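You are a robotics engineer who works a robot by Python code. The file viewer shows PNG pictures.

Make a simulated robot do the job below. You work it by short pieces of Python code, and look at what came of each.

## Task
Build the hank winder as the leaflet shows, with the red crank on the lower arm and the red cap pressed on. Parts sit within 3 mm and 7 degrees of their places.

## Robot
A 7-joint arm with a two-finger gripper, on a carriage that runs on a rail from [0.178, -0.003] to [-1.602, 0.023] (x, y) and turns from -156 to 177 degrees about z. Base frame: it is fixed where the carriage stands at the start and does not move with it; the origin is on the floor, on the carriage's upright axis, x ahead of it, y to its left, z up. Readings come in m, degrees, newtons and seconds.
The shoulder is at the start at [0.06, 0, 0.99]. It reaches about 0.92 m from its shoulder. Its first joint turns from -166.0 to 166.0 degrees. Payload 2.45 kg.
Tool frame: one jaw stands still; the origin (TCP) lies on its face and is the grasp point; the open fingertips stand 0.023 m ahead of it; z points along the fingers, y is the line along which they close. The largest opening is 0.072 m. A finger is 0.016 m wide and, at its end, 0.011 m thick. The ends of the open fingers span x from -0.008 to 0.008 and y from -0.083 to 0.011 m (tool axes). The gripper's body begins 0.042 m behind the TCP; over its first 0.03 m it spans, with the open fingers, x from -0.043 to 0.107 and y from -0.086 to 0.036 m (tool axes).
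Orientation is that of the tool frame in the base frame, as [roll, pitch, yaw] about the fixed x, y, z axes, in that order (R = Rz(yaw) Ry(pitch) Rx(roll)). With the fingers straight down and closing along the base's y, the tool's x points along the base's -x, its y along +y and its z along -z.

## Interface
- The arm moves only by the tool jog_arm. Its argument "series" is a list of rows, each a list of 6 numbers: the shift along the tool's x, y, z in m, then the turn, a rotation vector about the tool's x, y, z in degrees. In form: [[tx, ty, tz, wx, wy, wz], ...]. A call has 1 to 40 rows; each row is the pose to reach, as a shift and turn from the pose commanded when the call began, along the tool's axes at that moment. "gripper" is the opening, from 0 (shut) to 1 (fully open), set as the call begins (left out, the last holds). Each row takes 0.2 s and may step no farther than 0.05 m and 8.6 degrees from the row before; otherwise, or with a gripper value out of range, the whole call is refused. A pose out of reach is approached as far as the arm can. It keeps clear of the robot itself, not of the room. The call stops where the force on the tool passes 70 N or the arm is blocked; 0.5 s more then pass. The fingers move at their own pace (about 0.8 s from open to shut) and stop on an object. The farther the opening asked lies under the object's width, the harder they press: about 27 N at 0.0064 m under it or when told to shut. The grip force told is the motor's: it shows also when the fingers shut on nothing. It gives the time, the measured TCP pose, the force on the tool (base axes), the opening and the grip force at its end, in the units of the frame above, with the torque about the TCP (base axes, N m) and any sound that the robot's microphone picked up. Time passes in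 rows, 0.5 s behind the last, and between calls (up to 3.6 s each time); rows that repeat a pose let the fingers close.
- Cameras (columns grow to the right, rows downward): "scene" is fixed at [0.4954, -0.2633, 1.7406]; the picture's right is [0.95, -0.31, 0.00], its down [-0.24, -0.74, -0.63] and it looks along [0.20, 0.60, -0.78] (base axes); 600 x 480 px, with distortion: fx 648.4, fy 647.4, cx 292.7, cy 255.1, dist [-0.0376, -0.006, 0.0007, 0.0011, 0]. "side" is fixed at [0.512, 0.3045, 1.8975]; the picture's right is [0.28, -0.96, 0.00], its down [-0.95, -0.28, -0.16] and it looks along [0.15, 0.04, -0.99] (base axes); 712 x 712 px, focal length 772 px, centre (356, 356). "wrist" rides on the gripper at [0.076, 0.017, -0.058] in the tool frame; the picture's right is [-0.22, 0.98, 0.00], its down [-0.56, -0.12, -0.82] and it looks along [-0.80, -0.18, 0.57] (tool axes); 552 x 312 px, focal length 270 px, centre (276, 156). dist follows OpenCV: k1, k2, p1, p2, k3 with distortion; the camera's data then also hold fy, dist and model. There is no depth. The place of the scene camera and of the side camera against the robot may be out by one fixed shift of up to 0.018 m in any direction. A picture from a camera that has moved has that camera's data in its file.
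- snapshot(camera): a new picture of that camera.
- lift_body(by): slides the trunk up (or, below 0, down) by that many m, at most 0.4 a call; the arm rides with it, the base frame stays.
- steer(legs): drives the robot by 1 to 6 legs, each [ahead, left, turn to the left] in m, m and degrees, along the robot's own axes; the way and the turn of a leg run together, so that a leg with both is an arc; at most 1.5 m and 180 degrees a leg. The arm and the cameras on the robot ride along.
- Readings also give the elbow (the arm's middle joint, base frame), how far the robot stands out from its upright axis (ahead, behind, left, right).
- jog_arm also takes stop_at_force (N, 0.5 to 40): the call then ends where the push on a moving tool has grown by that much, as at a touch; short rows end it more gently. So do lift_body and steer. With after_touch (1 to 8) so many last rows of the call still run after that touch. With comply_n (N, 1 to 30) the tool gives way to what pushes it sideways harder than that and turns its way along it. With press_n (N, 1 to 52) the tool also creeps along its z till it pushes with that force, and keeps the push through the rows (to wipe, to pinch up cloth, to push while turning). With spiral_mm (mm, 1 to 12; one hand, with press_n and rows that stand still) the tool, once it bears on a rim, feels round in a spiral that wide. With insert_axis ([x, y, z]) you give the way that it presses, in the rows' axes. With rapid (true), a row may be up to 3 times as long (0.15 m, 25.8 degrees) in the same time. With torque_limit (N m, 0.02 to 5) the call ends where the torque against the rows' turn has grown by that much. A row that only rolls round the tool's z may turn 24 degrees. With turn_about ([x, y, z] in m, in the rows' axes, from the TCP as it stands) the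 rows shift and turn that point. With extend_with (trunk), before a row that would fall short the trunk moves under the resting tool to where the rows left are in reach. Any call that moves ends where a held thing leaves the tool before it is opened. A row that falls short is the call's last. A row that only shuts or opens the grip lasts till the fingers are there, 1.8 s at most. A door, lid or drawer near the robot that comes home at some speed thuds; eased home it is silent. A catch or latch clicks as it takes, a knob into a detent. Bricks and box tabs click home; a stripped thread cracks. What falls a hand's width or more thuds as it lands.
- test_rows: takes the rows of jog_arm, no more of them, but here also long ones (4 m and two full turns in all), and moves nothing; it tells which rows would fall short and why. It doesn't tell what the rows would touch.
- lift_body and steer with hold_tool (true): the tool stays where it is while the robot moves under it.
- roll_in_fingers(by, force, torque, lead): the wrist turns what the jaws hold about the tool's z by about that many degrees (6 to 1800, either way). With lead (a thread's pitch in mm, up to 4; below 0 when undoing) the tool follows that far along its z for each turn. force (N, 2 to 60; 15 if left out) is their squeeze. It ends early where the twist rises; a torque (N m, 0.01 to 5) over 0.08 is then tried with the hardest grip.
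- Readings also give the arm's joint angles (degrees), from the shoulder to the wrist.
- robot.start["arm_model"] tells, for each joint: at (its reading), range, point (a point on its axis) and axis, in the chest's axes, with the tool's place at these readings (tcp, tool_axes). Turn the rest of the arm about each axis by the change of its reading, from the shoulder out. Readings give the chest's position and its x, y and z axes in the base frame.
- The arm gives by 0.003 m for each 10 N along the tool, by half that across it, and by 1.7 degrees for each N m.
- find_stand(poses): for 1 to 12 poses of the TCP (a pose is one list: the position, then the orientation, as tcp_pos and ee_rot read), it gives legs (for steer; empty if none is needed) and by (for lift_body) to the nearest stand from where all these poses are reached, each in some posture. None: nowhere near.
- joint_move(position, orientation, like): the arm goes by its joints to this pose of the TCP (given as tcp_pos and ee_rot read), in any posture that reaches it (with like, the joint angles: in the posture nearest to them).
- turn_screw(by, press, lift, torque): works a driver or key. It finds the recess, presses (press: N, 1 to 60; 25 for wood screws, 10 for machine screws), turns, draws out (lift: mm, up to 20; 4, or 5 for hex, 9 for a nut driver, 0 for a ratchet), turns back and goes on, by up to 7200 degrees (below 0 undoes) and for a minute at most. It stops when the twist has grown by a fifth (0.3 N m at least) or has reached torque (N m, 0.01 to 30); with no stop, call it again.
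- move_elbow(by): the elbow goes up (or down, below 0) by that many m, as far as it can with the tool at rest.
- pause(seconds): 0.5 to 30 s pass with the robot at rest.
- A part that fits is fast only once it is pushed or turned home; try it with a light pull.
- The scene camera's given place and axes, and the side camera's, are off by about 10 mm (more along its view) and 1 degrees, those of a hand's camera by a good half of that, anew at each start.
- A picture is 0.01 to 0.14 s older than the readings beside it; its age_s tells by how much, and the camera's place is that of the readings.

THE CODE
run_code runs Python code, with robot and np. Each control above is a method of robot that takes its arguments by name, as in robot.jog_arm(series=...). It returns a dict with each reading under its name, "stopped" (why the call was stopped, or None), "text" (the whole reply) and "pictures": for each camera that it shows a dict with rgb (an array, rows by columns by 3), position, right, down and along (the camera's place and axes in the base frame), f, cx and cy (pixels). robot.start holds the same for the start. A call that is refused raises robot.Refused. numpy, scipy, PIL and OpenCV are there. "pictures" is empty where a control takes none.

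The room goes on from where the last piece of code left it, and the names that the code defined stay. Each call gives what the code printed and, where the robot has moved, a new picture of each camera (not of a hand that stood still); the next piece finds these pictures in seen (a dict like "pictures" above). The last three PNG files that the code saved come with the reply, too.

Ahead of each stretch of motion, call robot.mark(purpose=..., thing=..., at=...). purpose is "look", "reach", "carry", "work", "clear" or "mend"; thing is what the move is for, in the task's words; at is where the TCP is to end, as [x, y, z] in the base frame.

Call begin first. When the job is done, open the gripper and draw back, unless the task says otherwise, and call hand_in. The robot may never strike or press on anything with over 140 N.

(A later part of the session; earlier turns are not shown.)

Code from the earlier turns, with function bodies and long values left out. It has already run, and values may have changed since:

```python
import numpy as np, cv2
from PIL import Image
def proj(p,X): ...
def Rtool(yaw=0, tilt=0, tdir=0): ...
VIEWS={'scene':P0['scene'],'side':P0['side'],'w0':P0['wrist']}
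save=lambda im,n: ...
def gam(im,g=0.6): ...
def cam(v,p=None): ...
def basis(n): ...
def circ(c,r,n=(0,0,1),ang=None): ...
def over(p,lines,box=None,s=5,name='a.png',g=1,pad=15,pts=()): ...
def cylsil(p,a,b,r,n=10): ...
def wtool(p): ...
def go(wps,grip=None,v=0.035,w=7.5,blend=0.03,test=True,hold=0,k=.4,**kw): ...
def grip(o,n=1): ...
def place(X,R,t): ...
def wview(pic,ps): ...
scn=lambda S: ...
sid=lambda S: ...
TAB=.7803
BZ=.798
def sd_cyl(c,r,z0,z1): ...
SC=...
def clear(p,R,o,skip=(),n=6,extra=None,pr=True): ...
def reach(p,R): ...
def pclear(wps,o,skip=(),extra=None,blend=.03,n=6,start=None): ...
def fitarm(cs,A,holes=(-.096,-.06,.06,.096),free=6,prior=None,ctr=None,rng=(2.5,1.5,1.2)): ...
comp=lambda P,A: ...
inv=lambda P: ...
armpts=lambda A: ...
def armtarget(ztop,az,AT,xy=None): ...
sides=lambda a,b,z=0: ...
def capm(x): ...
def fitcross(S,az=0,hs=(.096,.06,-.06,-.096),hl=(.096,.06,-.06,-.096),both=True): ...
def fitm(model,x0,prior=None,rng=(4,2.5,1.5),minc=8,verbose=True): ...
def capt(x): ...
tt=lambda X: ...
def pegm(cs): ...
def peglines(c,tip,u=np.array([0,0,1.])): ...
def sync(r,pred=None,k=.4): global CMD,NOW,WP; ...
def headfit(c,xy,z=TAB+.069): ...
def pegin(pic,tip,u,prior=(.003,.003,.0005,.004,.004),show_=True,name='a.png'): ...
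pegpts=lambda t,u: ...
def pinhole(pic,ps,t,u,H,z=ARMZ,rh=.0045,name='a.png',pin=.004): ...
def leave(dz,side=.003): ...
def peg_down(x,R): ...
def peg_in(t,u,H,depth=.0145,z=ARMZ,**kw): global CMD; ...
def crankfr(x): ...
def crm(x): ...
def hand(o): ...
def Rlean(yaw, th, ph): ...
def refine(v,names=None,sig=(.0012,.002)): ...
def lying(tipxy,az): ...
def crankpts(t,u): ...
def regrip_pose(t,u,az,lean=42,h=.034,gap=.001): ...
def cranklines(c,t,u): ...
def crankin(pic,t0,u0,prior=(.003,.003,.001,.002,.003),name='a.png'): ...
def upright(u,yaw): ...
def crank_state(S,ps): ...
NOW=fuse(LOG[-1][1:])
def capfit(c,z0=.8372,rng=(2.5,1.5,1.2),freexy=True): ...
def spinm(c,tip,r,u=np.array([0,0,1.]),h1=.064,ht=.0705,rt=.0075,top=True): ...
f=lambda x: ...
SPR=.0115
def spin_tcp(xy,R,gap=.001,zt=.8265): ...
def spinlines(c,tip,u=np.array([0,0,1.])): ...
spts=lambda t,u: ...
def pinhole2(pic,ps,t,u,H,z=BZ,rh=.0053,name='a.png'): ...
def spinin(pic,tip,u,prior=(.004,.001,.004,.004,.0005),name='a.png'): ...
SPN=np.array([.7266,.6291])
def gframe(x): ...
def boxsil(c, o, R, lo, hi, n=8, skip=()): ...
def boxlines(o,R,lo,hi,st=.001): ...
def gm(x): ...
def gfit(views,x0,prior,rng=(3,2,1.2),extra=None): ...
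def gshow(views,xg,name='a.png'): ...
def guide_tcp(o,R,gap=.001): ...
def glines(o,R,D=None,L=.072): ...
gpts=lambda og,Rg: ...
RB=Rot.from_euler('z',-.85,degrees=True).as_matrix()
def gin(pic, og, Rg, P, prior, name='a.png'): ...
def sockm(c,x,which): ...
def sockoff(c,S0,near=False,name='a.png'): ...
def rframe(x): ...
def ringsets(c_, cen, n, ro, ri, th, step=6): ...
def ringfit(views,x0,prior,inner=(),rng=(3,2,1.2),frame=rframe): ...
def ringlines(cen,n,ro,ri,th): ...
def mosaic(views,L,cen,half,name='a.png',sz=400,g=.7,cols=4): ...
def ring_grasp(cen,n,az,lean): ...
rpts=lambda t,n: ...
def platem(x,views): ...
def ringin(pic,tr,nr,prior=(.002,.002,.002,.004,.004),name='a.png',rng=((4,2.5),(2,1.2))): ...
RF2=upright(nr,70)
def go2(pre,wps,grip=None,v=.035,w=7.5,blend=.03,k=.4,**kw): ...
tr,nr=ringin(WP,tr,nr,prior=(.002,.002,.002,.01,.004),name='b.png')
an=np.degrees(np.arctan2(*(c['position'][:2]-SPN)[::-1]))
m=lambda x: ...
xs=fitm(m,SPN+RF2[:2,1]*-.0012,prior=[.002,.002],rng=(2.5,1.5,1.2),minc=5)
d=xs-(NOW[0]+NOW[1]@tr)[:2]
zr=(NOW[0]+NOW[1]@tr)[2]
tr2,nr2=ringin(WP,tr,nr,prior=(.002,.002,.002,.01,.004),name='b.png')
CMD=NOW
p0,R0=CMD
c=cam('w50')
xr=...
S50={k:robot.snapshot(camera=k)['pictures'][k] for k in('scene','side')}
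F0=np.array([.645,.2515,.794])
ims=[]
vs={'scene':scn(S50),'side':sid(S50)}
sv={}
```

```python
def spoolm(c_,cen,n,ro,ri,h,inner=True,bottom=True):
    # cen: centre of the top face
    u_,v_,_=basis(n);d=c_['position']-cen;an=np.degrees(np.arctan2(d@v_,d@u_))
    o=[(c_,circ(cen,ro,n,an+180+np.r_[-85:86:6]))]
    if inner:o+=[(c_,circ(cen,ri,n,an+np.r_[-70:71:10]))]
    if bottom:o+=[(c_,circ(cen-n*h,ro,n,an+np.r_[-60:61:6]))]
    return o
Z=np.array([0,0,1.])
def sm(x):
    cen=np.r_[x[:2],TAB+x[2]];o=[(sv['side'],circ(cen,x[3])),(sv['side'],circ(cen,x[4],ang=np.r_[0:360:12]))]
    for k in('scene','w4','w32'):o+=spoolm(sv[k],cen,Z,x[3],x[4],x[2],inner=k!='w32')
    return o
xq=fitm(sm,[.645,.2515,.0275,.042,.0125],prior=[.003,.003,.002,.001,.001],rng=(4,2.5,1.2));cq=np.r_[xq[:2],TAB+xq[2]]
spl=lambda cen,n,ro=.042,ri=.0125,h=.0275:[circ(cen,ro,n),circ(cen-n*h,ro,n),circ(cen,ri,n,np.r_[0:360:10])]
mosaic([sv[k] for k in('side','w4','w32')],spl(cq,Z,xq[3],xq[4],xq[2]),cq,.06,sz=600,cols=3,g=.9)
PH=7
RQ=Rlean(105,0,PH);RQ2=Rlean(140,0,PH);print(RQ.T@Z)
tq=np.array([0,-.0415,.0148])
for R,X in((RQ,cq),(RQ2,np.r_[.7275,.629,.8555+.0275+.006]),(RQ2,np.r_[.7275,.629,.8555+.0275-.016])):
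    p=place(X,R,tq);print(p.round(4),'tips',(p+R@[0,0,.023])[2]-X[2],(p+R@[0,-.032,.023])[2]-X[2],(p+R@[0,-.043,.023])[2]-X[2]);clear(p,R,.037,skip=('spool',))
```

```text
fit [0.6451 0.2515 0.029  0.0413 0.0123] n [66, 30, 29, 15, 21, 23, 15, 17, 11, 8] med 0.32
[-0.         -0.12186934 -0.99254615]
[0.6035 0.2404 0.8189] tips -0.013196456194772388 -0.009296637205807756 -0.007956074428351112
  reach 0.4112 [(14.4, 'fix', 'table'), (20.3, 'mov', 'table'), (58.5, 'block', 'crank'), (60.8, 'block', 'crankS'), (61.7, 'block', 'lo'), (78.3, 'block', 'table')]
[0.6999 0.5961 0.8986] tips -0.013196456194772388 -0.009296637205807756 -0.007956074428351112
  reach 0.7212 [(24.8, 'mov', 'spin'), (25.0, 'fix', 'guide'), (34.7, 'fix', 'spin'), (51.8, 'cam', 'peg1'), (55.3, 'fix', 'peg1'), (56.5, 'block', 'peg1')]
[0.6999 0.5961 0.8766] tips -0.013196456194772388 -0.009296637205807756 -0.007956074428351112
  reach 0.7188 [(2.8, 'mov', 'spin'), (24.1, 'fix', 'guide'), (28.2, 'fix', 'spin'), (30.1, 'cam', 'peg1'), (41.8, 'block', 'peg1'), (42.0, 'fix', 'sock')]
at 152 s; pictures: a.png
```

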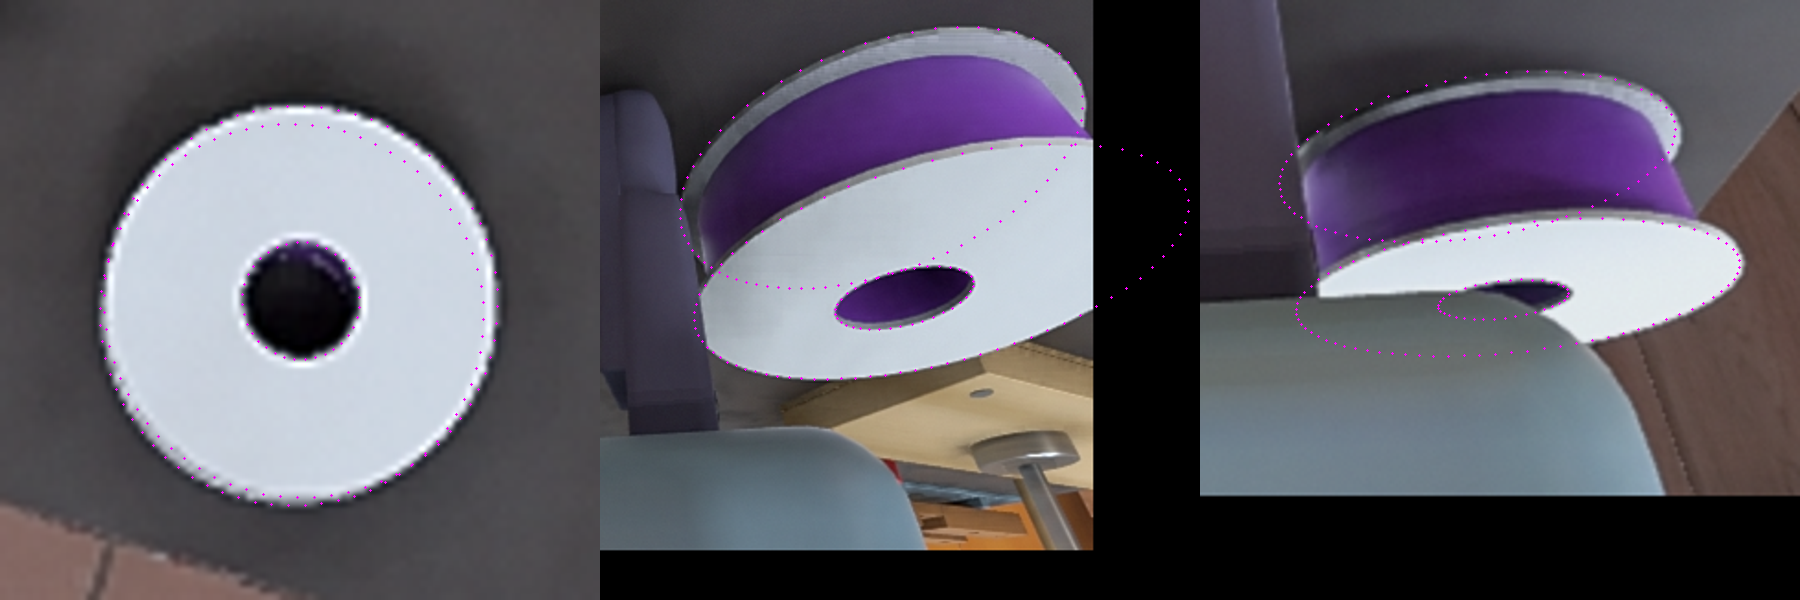

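```python
PH=6;RQ=Rlean(105,0,PH);RQ2=Rlean(140,0,PH)
SC['spool']=sd_cyl(cq,.042,TAB,cq[2])
tq=np.array([0,-.0425,.0145]);pq=place(cq,RQ,tq);print(pq)
p0,R0=CMD
w1_=[(p0+[0,0,.035],R0),(p0+[-.004,-.004,.075],R0)]
pclear(w1_,.067,blend=.01)
hv=pq+RQ[:,1]*.0015+[0,0,.024]
w2_=[(np.array([.665,.56,.945]),Rtool(76,15,76)),(np.array([.635,.40,.95]),Rlean(90,7,3)),(hv+[.003,.025,.055],RQ),(hv,RQ)]
pclear(w2_,.038,blend=.03,start=w1_[-1],n=8);pclear(w2_[:1],.067,blend=.03,start=w1_[-1],n=4)
```

```text
[0.60276901 0.24021302 0.81926437]
  path: reach 0.7049 [(5.5, 'fix', 'felton'), (8.9, 'fix', 'board'), (8.9, 'mov', 'felton'), (9.9, 'mov', 'board'), (12.2, 'block', 'guide'), (18.2, 'block', 'spin')]
  path: reach 0.7007 [(11.0, 'fix', 'spool'), (14.9, 'mov', 'spool'), (25.6, 'mov', 'spin'), (29.9, 'mov', 'peg1'), (32.2, 'mov', 'guide'), (32.5, 'fix', 'peg3'), (34.8, 'fix', 'spin'), (38.8, 'fix', 'table')]
  path: reach 0.7010 [(30.3, 'mov', 'guide'), (31.0, 'mov', 'peg1'), (34.6, 'fix', 'spin'), (36.2, 'mov', 'spin')]
at 152 s; pictures: none, as the robot has not moved
```

```python
r=go(w1_,blend=.01)
robot.mark(purpose='reach',thing='spool',at=pq.tolist())
r=go(w2_,blend=.03,v=.04,grip=.038)
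VIEWS['w51']=wview(WP,NOW);c=cam('w51')
over(c,spl(cq,Z,.0418,.0125,.0285),box=(40,0,340,200),s=4.2,g=.9);
```

```text
{'t': 153.0, 'stopped': None, 'tcp_pos': [0.6925, 0.628, 0.9012], 'ee_rot': [-179.1, 20.1, -109.9], 'force': [0.2, 0.0, 0.0], 'ft_torque': [-0.02, 0.05, 0.01], 'opening': 0.0665, 'grip_force': 0.1, 'joint angles': [-20.5, 63.4, -14.8, 46.0, 6.6, 62.9, -46.9]}
  > joints allow a turn about the tool's z of: [240.0, -140.0]
  now [0.6915 0.6284 0.902 ] err mm [-0.4 -1.2 -0.3] deg [-0.05  0.04 -0.01] spread [1.7 0.5 1.9]
{'t': 155.9, 'stopped': None, 'tcp_pos': [0.6031, 0.2399, 0.8447], 'ee_rot': [-173.9, -0.1, -74.7], 'force': [0.8, -0.3, -0.4], 'ft_torque': [0.03, -0.02, -0.01], 'opening': 0.0374, 'grip_force': 0.0, 'joint angles': [-0.8, 33.2, -8.3, 124.3, 4.6, 19.8, -90.0]}
  > joints allow a turn about the tool's z of: [360.0, -140.0]
  now [0.6026 0.2395 0.8449] err mm [ 1.5 -0.6  1.9] deg [-0.13 -0.11  0.2 ] spread [0.7 1.2 1. ]
box (40, 0, 340, 200) scale 4.2
at 156 s; pictures: scene, wrist, side, a.png
```

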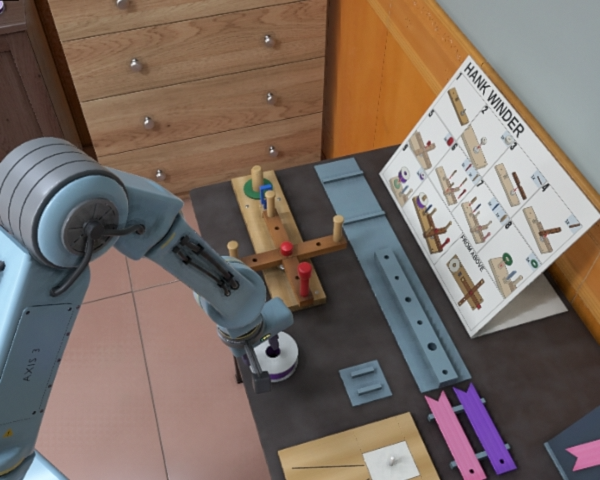

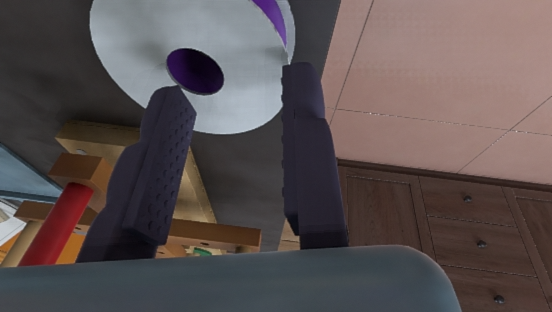

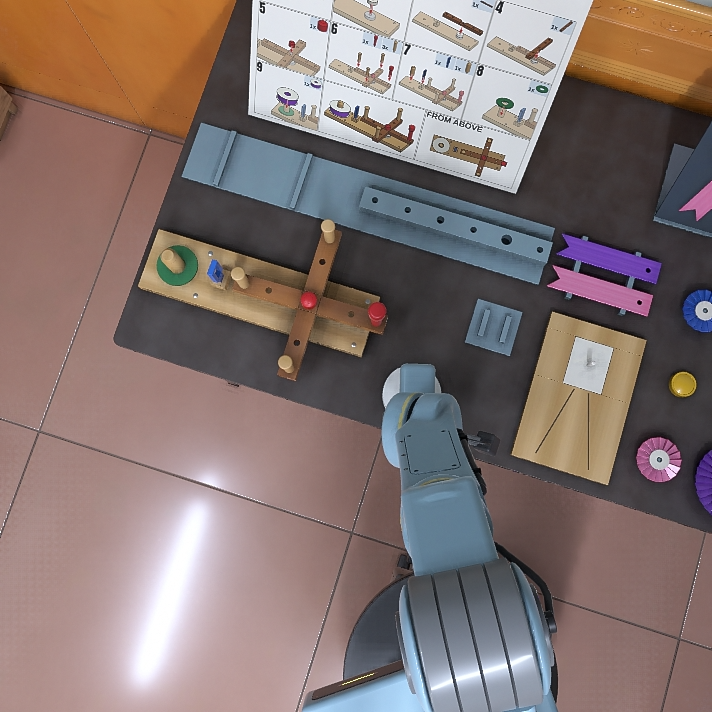

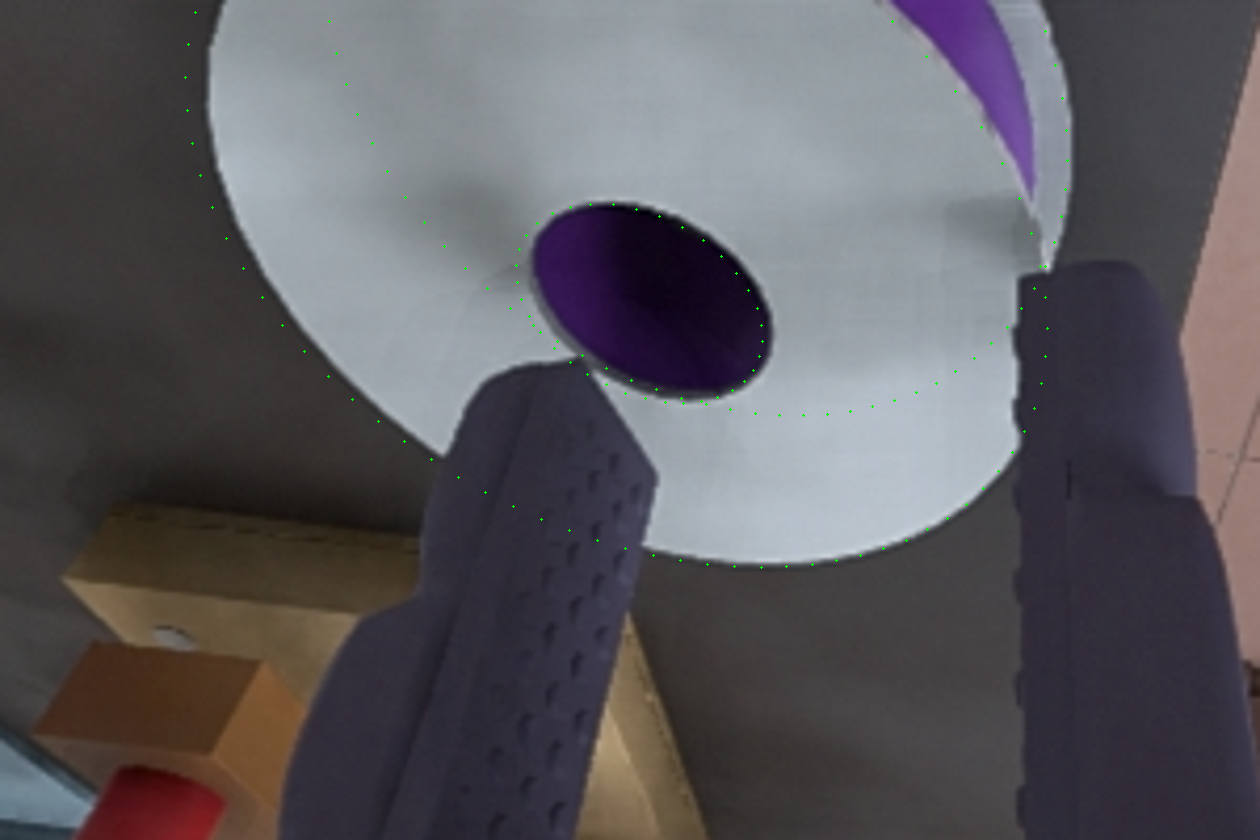

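```python
def spoolin(pic,t,n,D,prior=(.003,.003,.0015,.0005,.0005,.0001,.0001,.0001),name='a.png',rng=(7,3,1.5),o=.0374):
    # t: centre of the top face, in the tool frame
    ct=wtool(pic);a,b,_=basis(n)
    def fr(x): nn=n+a*x[3]*10+b*x[4]*10;return t+x[:3],nn/np.linalg.norm(nn),D+x[5:8]
    def pts(cen,nn,r,ang): u_=np.array([1.,0,0]);u_=u_-nn*(u_@nn);u_/=np.linalg.norm(u_);v_=np.cross(u_,nn);g=np.radians(ang);return cen+r*(np.cos(g)[:,None]*u_+np.sin(g)[:,None]*v_)   # angle from tool +x towards +y
    def m(x):
        cen,nn,(ro,ri,h)=fr(x)
        return [(ct,pts(cen,nn,ro,np.r_[-130:-55:4])),(ct,pts(cen,nn,ro,np.r_[145:181:4])),(ct,pts(cen,nn,ri,np.r_[-40:121:8])),(ct,pts(cen-nn*h,nn,ro,np.r_[20:100:4])),(ct,pts(cen-nn*.001,nn,ro,np.r_[20:65:4]))]
    x=fitm(m,np.zeros(8),prior=prior,rng=rng,minc=6);cen,nn,DD=fr(x)
    over(ct,[l for _,l in m(x)]+spl(cen,nn,*DD),box=(40,0,340,200),s=4.2,g=.9,name=name);print('spool in tool',cen.round(4),nn.round(3),DD.round(4));return cen,nn,DD
ti=inv(NOW);ts,ns,DS=spoolin(WP,ti[0]+ti[1]@cq,ti[1][:,2],np.array([.0415,.0125,.0285]),prior=(.003,.003,.001,.0002,.0002,.0005,.0005,.0008))
cq2=NOW[0]+NOW[1]@ts;print(cq2)
```

```text
fit [-0.0003  0.0011  0.0005  0.0002  0.0001 -0.0002 -0.0001 -0.0003] n [15, 9, 21, 5, 3] med 0.27
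box (40, 0, 340, 200) scale 4.2
spool in tool [-0.0008 -0.0391  0.0405] [ 0.004 -0.106 -0.994] [0.0413 0.0124 0.0282]
[0.64400993 0.25152572 0.80872247]
at 156 s; pictures: a.png
```

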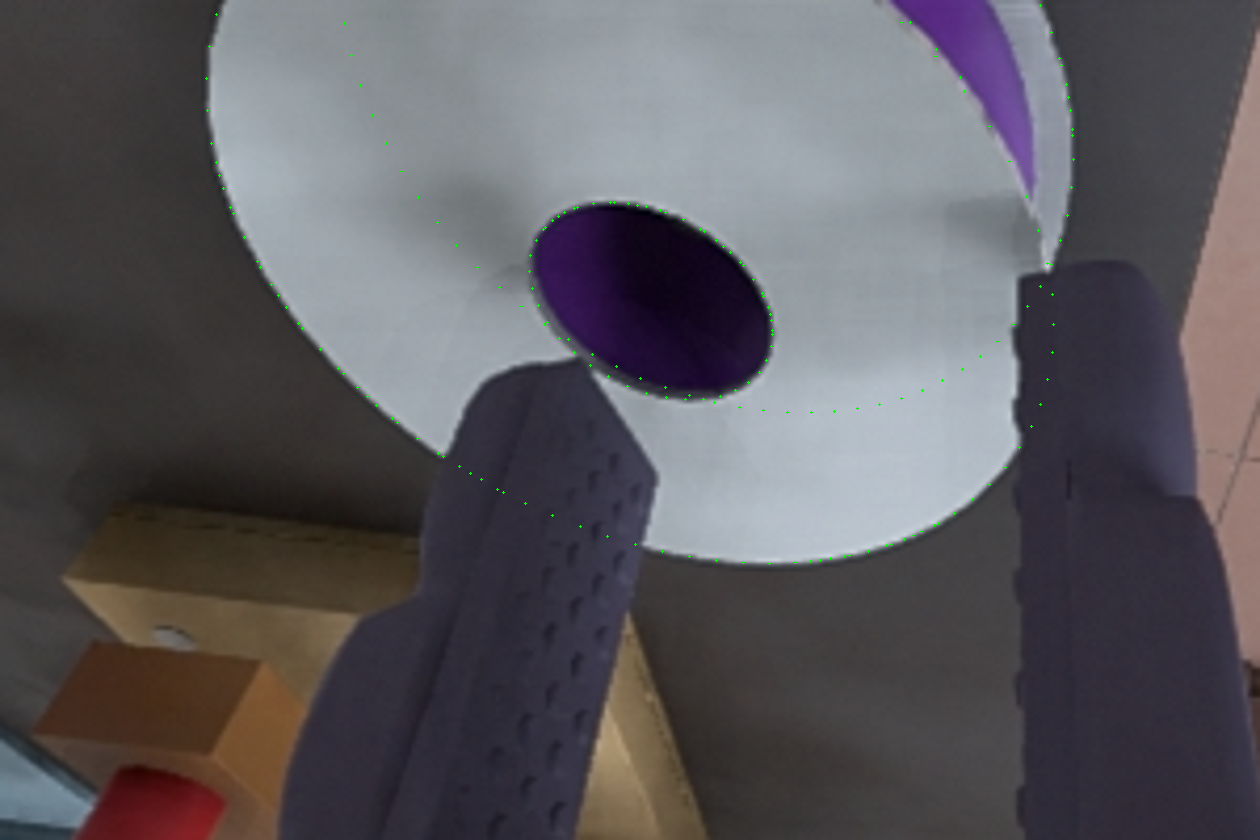

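```python
CMD=NOW;R0=NOW[1]
r=go([(place(cq2,R0,[0,-.0438,.031]),R0),(place(cq2,R0,[0,-.0436,.017]),R0),(place(cq2,R0,[0,-.0428,.0142]),R0)],v=.007,blend=.001,stop_at_force=3)
ti=inv(NOW);ts,ns,_=spoolin(WP,ti[0]+ti[1]@cq2,ti[1][:,2],DS,prior=(.003,.003,.001,.0005,.0005,.00001,.00001,.00001),rng=(5,2.5,1.2))
```

```text
{'t': 157.6, 'stopped': None, 'tcp_pos': [0.6019, 0.2387, 0.8168], 'ee_rot': [-174.0, -0.3, -74.9], 'force': [0.8, 0.5, 0.5], 'ft_torque': [0.0, 0.01, 0.03], 'opening': 0.0374, 'grip_force': 0.0, 'joint angles': [0.4, 36.7, -6.7, 124.8, 6.2, 15.1, -88.9]}
  > joints allow a turn about the tool's z of: [350.0, -150.0]
  now [0.6017 0.2392 0.8173] err mm [ 0.4 -1.  -1.5] deg [-0.16 -0.03 -0.04] spread [1.6 0.5 1.4]
fit [ 0.0007 -0.0002  0.0005  0.0001  0.0002  0.     -0.      0.    ] n [15, 9, 21, 10, 12] med 0.33
box (40, 0, 340, 200) scale 4.2
spool in tool [-0.0002 -0.0431  0.0137] [ 0.005 -0.107 -0.994] [0.0413 0.0124 0.0282]
at 158 s; pictures: scene, wrist, side, a.png
```

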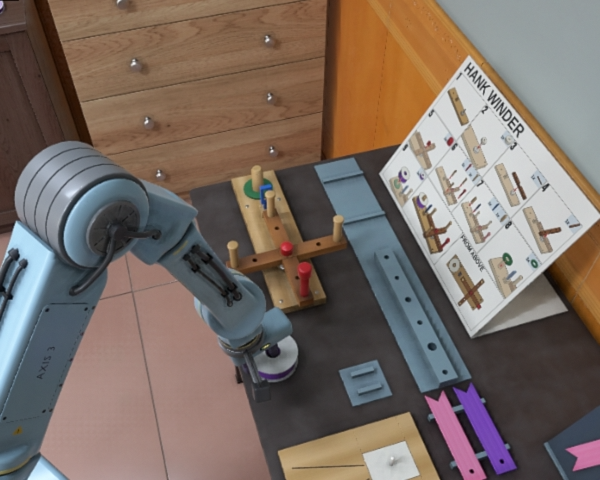

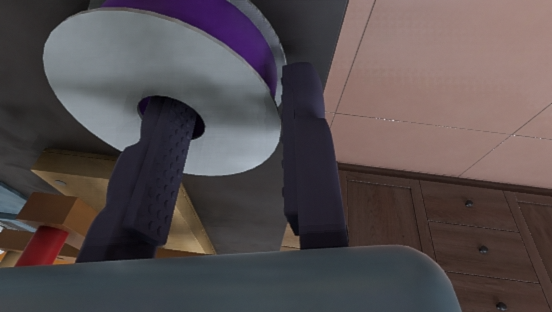

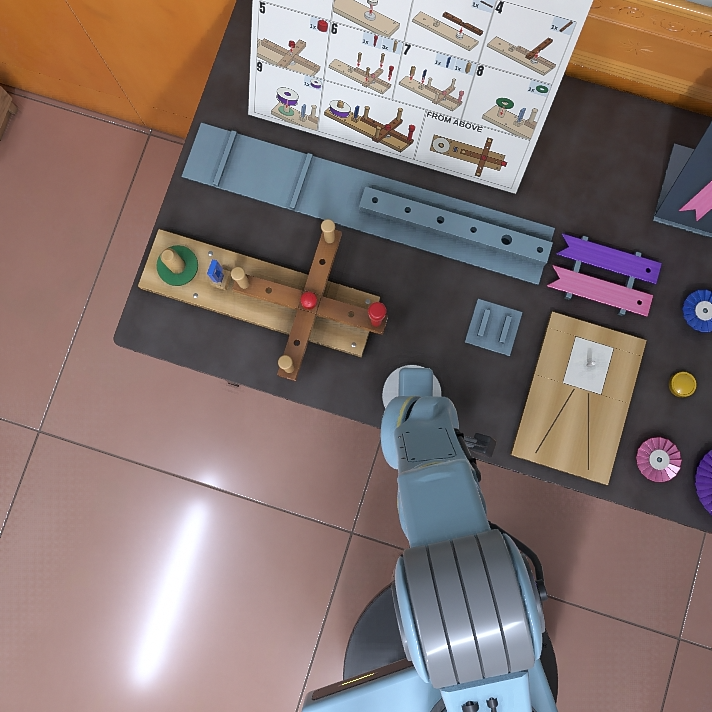

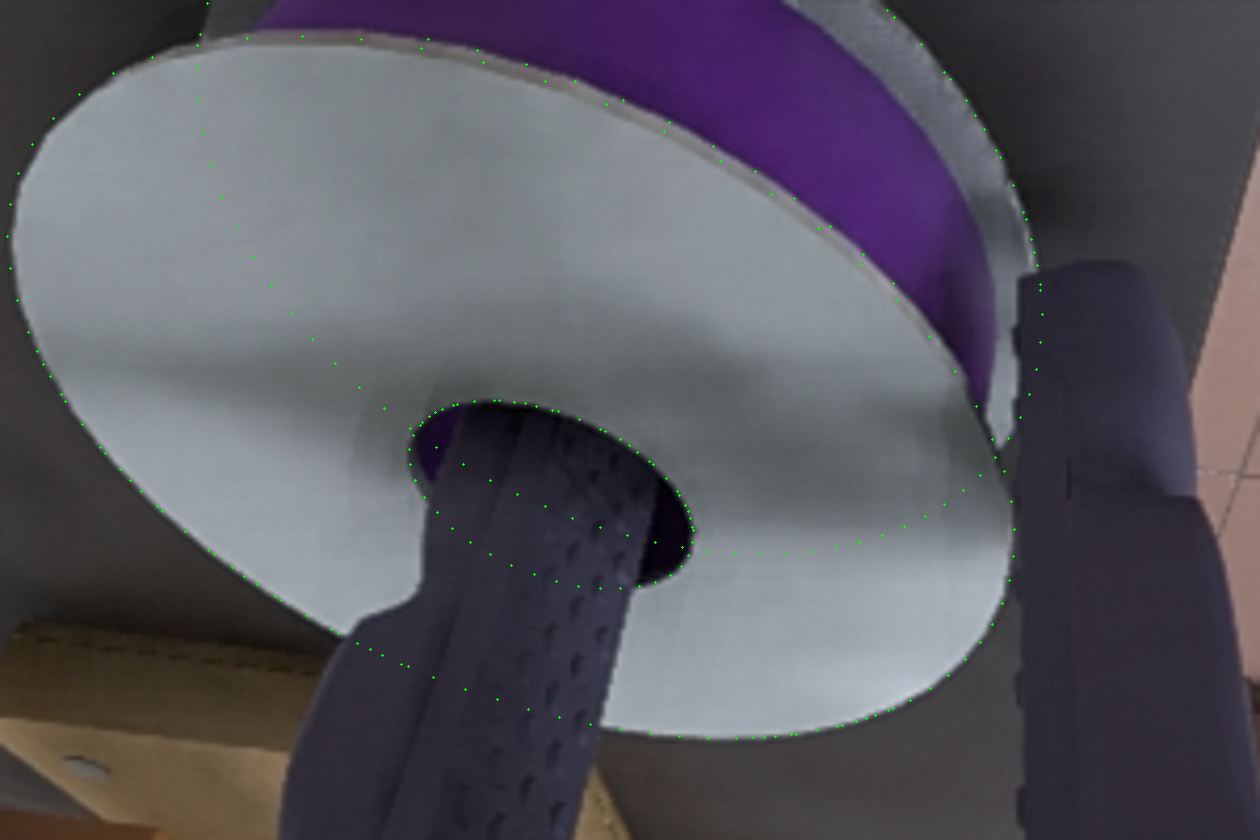

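```python
grip(.023)
ts,ns,_=spoolin(WP,ts+[0,.003,0],ns,DS,prior=(.002,.003,.002,.005,.005,.00001,.00001,.00001),rng=(6,3,1.2))
print(NOW[0]+NOW[1]@ts,NOW[1]@ns)
```

```text
{'t': 158.2, 'stopped': None, 'tcp_pos': [0.6018, 0.2386, 0.8166], 'ee_rot': [-174.0, -0.3, -74.9], 'force': [0.5, -0.1, 0.3], 'ft_torque': [0.02, 0.0, 0.04], 'opening': 0.0309, 'grip_force': 22.6, 'joint angles': [0.4, 36.7, -6.7, 124.7, 6.2, 15.1, -88.9]}
  > mean force: [-0.31, -0.19, 0.22]
  > joints allow a turn about the tool's z of: [350.0, -150.0]
  now [0.6018 0.2393 0.8172] err mm [ 0.3 -0.6 -1.1] deg [-0.08 -0.04 -0.02] spread [0.9 1.  1.7]
fit [ 0.0005 -0.0013 -0.0004 -0.0001 -0.0004  0.     -0.      0.    ] n [17, 9, 21, 9, 12] med 0.34
box (40, 0, 340, 200) scale 4.2
spool in tool [ 0.0003 -0.0414  0.0133] [ 0.005 -0.103 -0.995] [0.0413 0.0124 0.0282]
[0.64303688 0.25009265 0.8083378 ] [-0.00257955 -0.00097989  0.99999619]
at 158 s; pictures: scene, wrist, side, a.png
```

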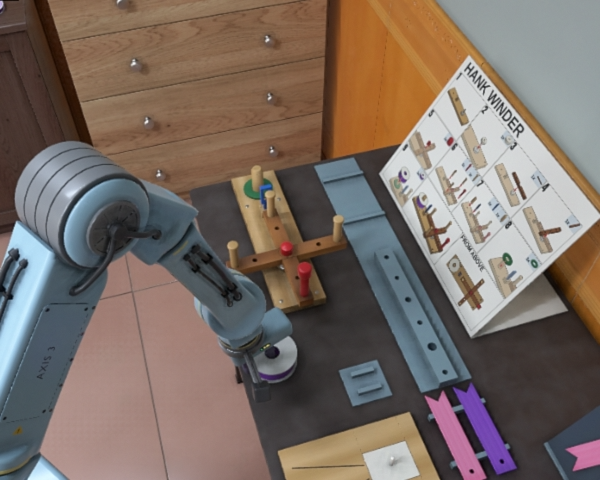

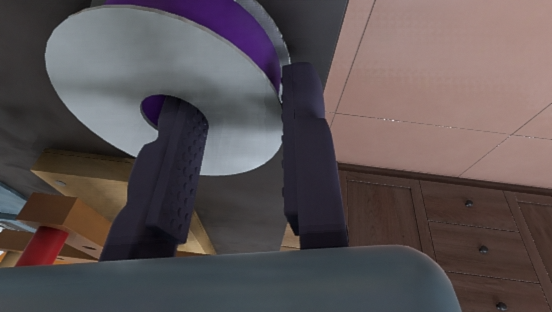

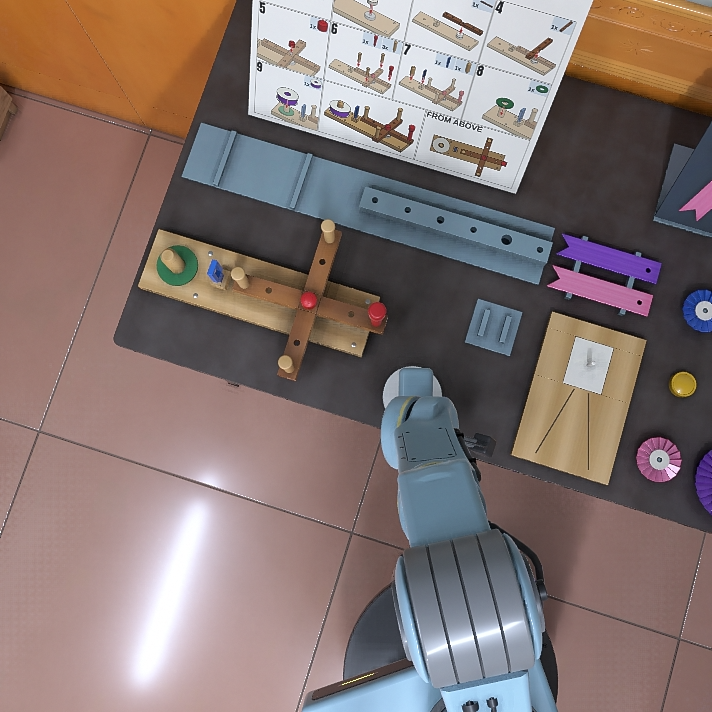

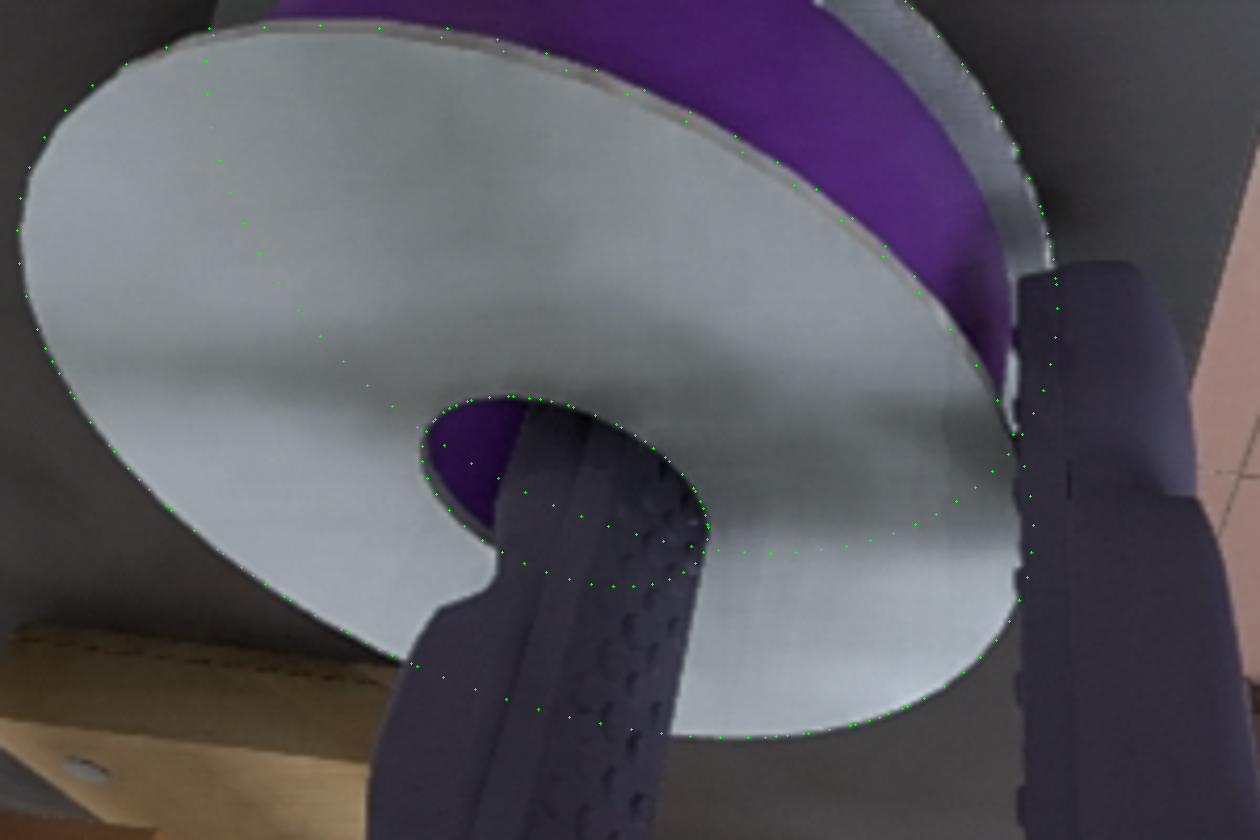

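```python
SC.pop('spool',None)
SPN=np.array([.7275,.6289]);SC['spin']=sd_cyl(SPN,.0115,BZ,.8555)
qpts=lambda t,n:np.vstack([circ(t-n*h,r,n,np.arange(0,360,10)) for h in(0,.014,.0282) for r in(.0415,.03,.02,.0125)])
pl=place([*SPN,.8555+.0282-.016],RQ2,ts)
robot.mark(purpose='carry',thing='spool',at=pl.tolist())
CMD=NOW;p0,R0=CMD
r=go([(p0+[0,0,.04],RQ)],v=.022)
ts,ns,_=spoolin(WP,ts,ns,DS,prior=(.002,.002,.003,.01,.01,.00001,.00001,.00001),rng=(7,3,1.2));print(NOW[1]@ns)
ph=place([*SPN,.8555+.0282+.010],RQ2,ts);print(ph)
wps=[(np.array([.60,.255,.92]),RQ),(np.array([.603,.35,.958]),Rlean(110,0,6)),(np.array([.615,.47,.955]),Rlean(122,0,6)),(np.array([.655,.585,.925]),Rlean(134,0,6)),(ph+[-.012,0,.006],RQ2),(ph,RQ2)]
pclear(wps,.031,extra=qpts(ts,ns),blend=.025,n=9)
```

```text
{'t': 159.4, 'stopped': None, 'tcp_pos': [0.6027, 0.2411, 0.859], 'ee_rot': [-174.0, -0.3, -74.9], 'force': [0.4, 0.0, -1.0], 'ft_torque': [-0.03, 0.02, 0.0], 'opening': 0.0306, 'grip_force': 21.4, 'joint angles': [-1.2, 31.4, -8.6, 124.2, 2.9, 22.0, -89.3]}
  > joints allow a turn about the tool's z of: [360.0, -140.0]
  now [0.6017 0.2395 0.8587] err mm [-0.3  0.5  1.8] deg [-0.27 -0.1   0.11] spread [1.6 2.4 1. ]
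fit [ 0.0001  0.0001 -0.0001 -0.0001 -0.0002  0.     -0.      0.    ] n [17, 9, 21, 9, 12] med 0.25
box (40, 0, 340, 200) scale 4.2
spool in tool [ 0.0004 -0.0414  0.0132] [ 0.003 -0.101 -0.995] [0.0413 0.0124 0.0282]
[-0.00421283 -0.00081499  0.99999079]
[0.69989435 0.59654967 0.90245493]
  path: reach 0.7260 [(10.0, 'held', 'spin'), (17.4, 'held', 'peg1'), (19.4, 'held', 'guide'), (26.1, 'fix', 'guide'), (26.4, 'held', 'peg3'), (27.3, 'mov', 'spin'), (30.4, 'held', 'crank'), (37.2, 'held', 'crankS'), (37.4, 'fix', 'spin')]
at 159 s; pictures: scene, wrist, side, a.png
```

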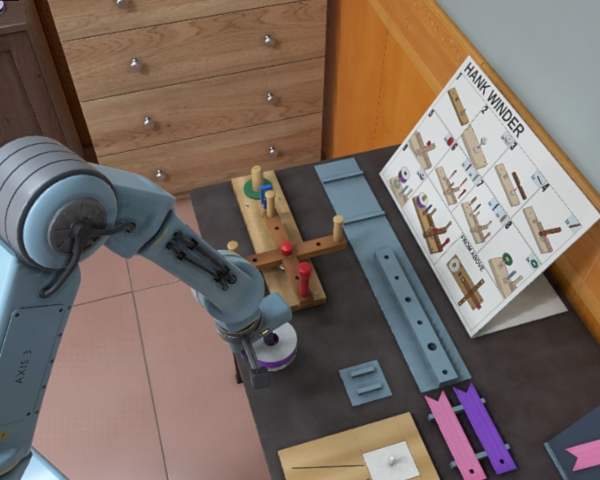

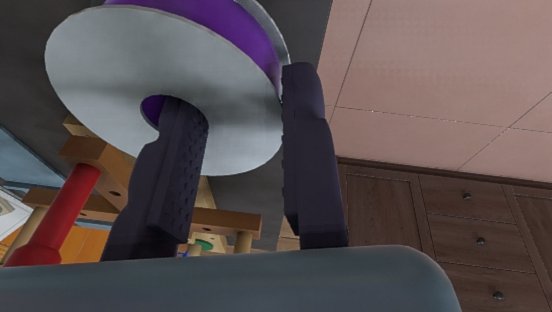

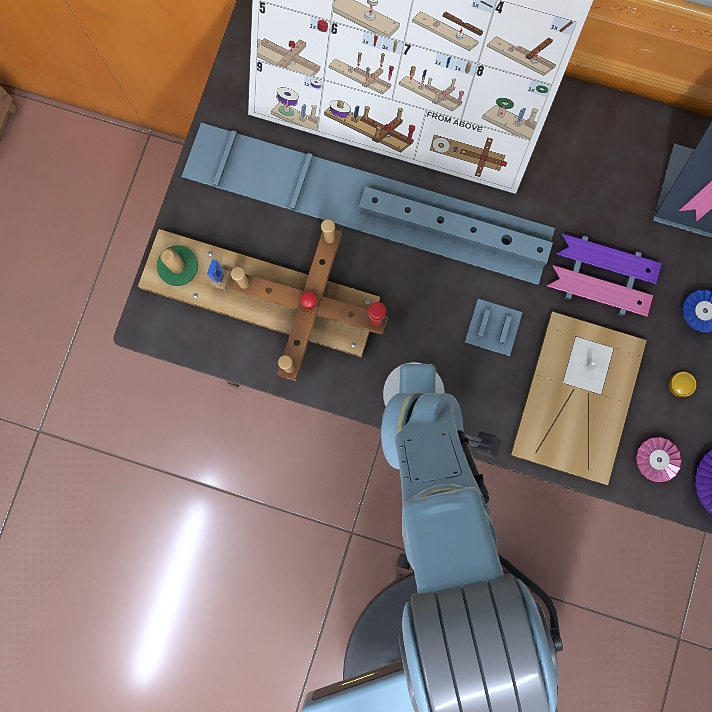

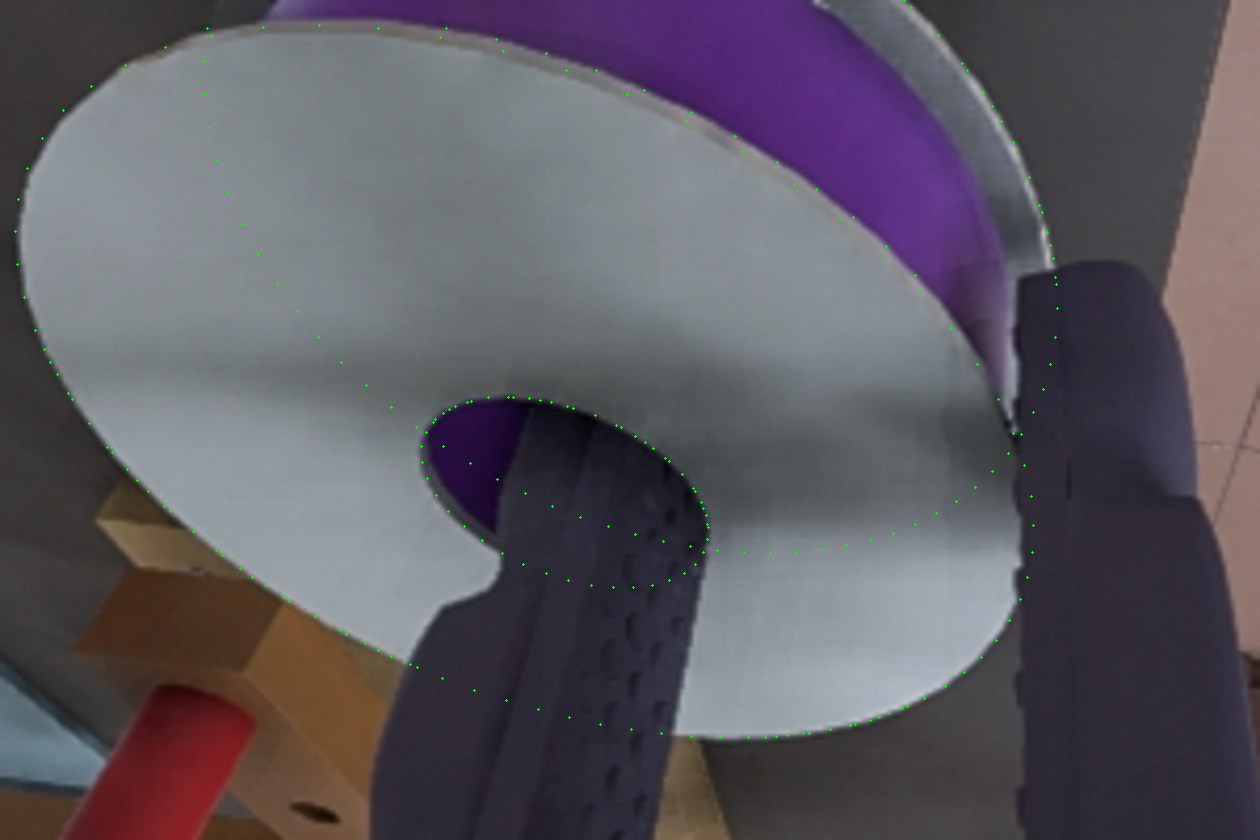

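```python
wps=[(np.array([.60,.255,.92]),RQ),(np.array([.603,.35,.958]),Rlean(110,0,6)),(np.array([.612,.47,.958]),Rlean(122,0,6)),(np.array([.652,.585,.928]),Rlean(134,0,6)),(ph+[-.012,0,.007],RQ2),(ph,RQ2)]
r=go(wps,blend=.025)
ts,ns,_=spoolin(WP,ts,ns,DS,prior=(.002,.002,.003,.01,.01,.00001,.00001,.00001),rng=(7,3,1.2),name='b.png');print(NOW[1]@ns)
VIEWS['w52']=wview(WP,NOW);c=cam('w52');print('hole bottom',NOW[0]+NOW[1]@(ts-ns*.0282))
BL=boxlines(np.array([.7255,.504,0]),RB,[-.046,-.17,TAB],[.046,.17,BZ],.004)
over(c,BL+boxlines(np.array([.7266,.5608,.871]),RB,[-.0107,-.004,-.0436],[.0107,.004,0],.002)+spinlines(c,np.r_[SPN,BZ-.014]),box=(0,0,420,220),s=3.3,g=.7,name='a.png')
S52={k:robot.snapshot(camera=k)['pictures'][k] for k in('scene','side')}
cs=scn(S52);cw_=NOW[0]+NOW[1]@ts;over(cs,spl(cw_,NOW[1]@ns,*DS)+spinlines(cs,np.r_[SPN,BZ-.014]),s=12,name='c.png');
```

```text
{'t': 162.8, 'stopped': None, 'tcp_pos': [0.6998, 0.597, 0.9032], 'ee_rot': [-173.9, 0.1, -40.1], 'force': [-0.2, 0.0, 0.1], 'ft_torque': [-0.05, 0.0, 0.01], 'opening': 0.0306, 'grip_force': 21.7, 'joint angles': [-15.3, 69.8, -3.0, 28.8, -23.6, 90.1, -117.3]}
  > joints allow a turn about the tool's z of: [310.0, -60.0]
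  now [0.6998 0.5966 0.9028] err mm [-0.1  0.1  0.5] deg [ 0.05  0.15 -0.17] spread [0.2 2.  0.8]
fit [-0.     -0.      0.0001  0.0001 -0.0001  0.     -0.      0.    ] n [17, 9, 21, 5, 12] med 0.26
box (40, 0, 340, 200) scale 4.2
spool in tool [ 0.0003 -0.0414  0.0132] [ 0.004 -0.1   -0.995] [0.0413 0.0124 0.0282]
[ 0.00214641 -0.00667488  0.99997542]
hole bottom [0.72745215 0.62911535 0.86570632]
box (0, 0, 420, 220) scale 3.3
box (218, 124, 292, 210) scale 12
at 163 s; pictures: scene, wrist, side, b.png, a.png, c.png
```

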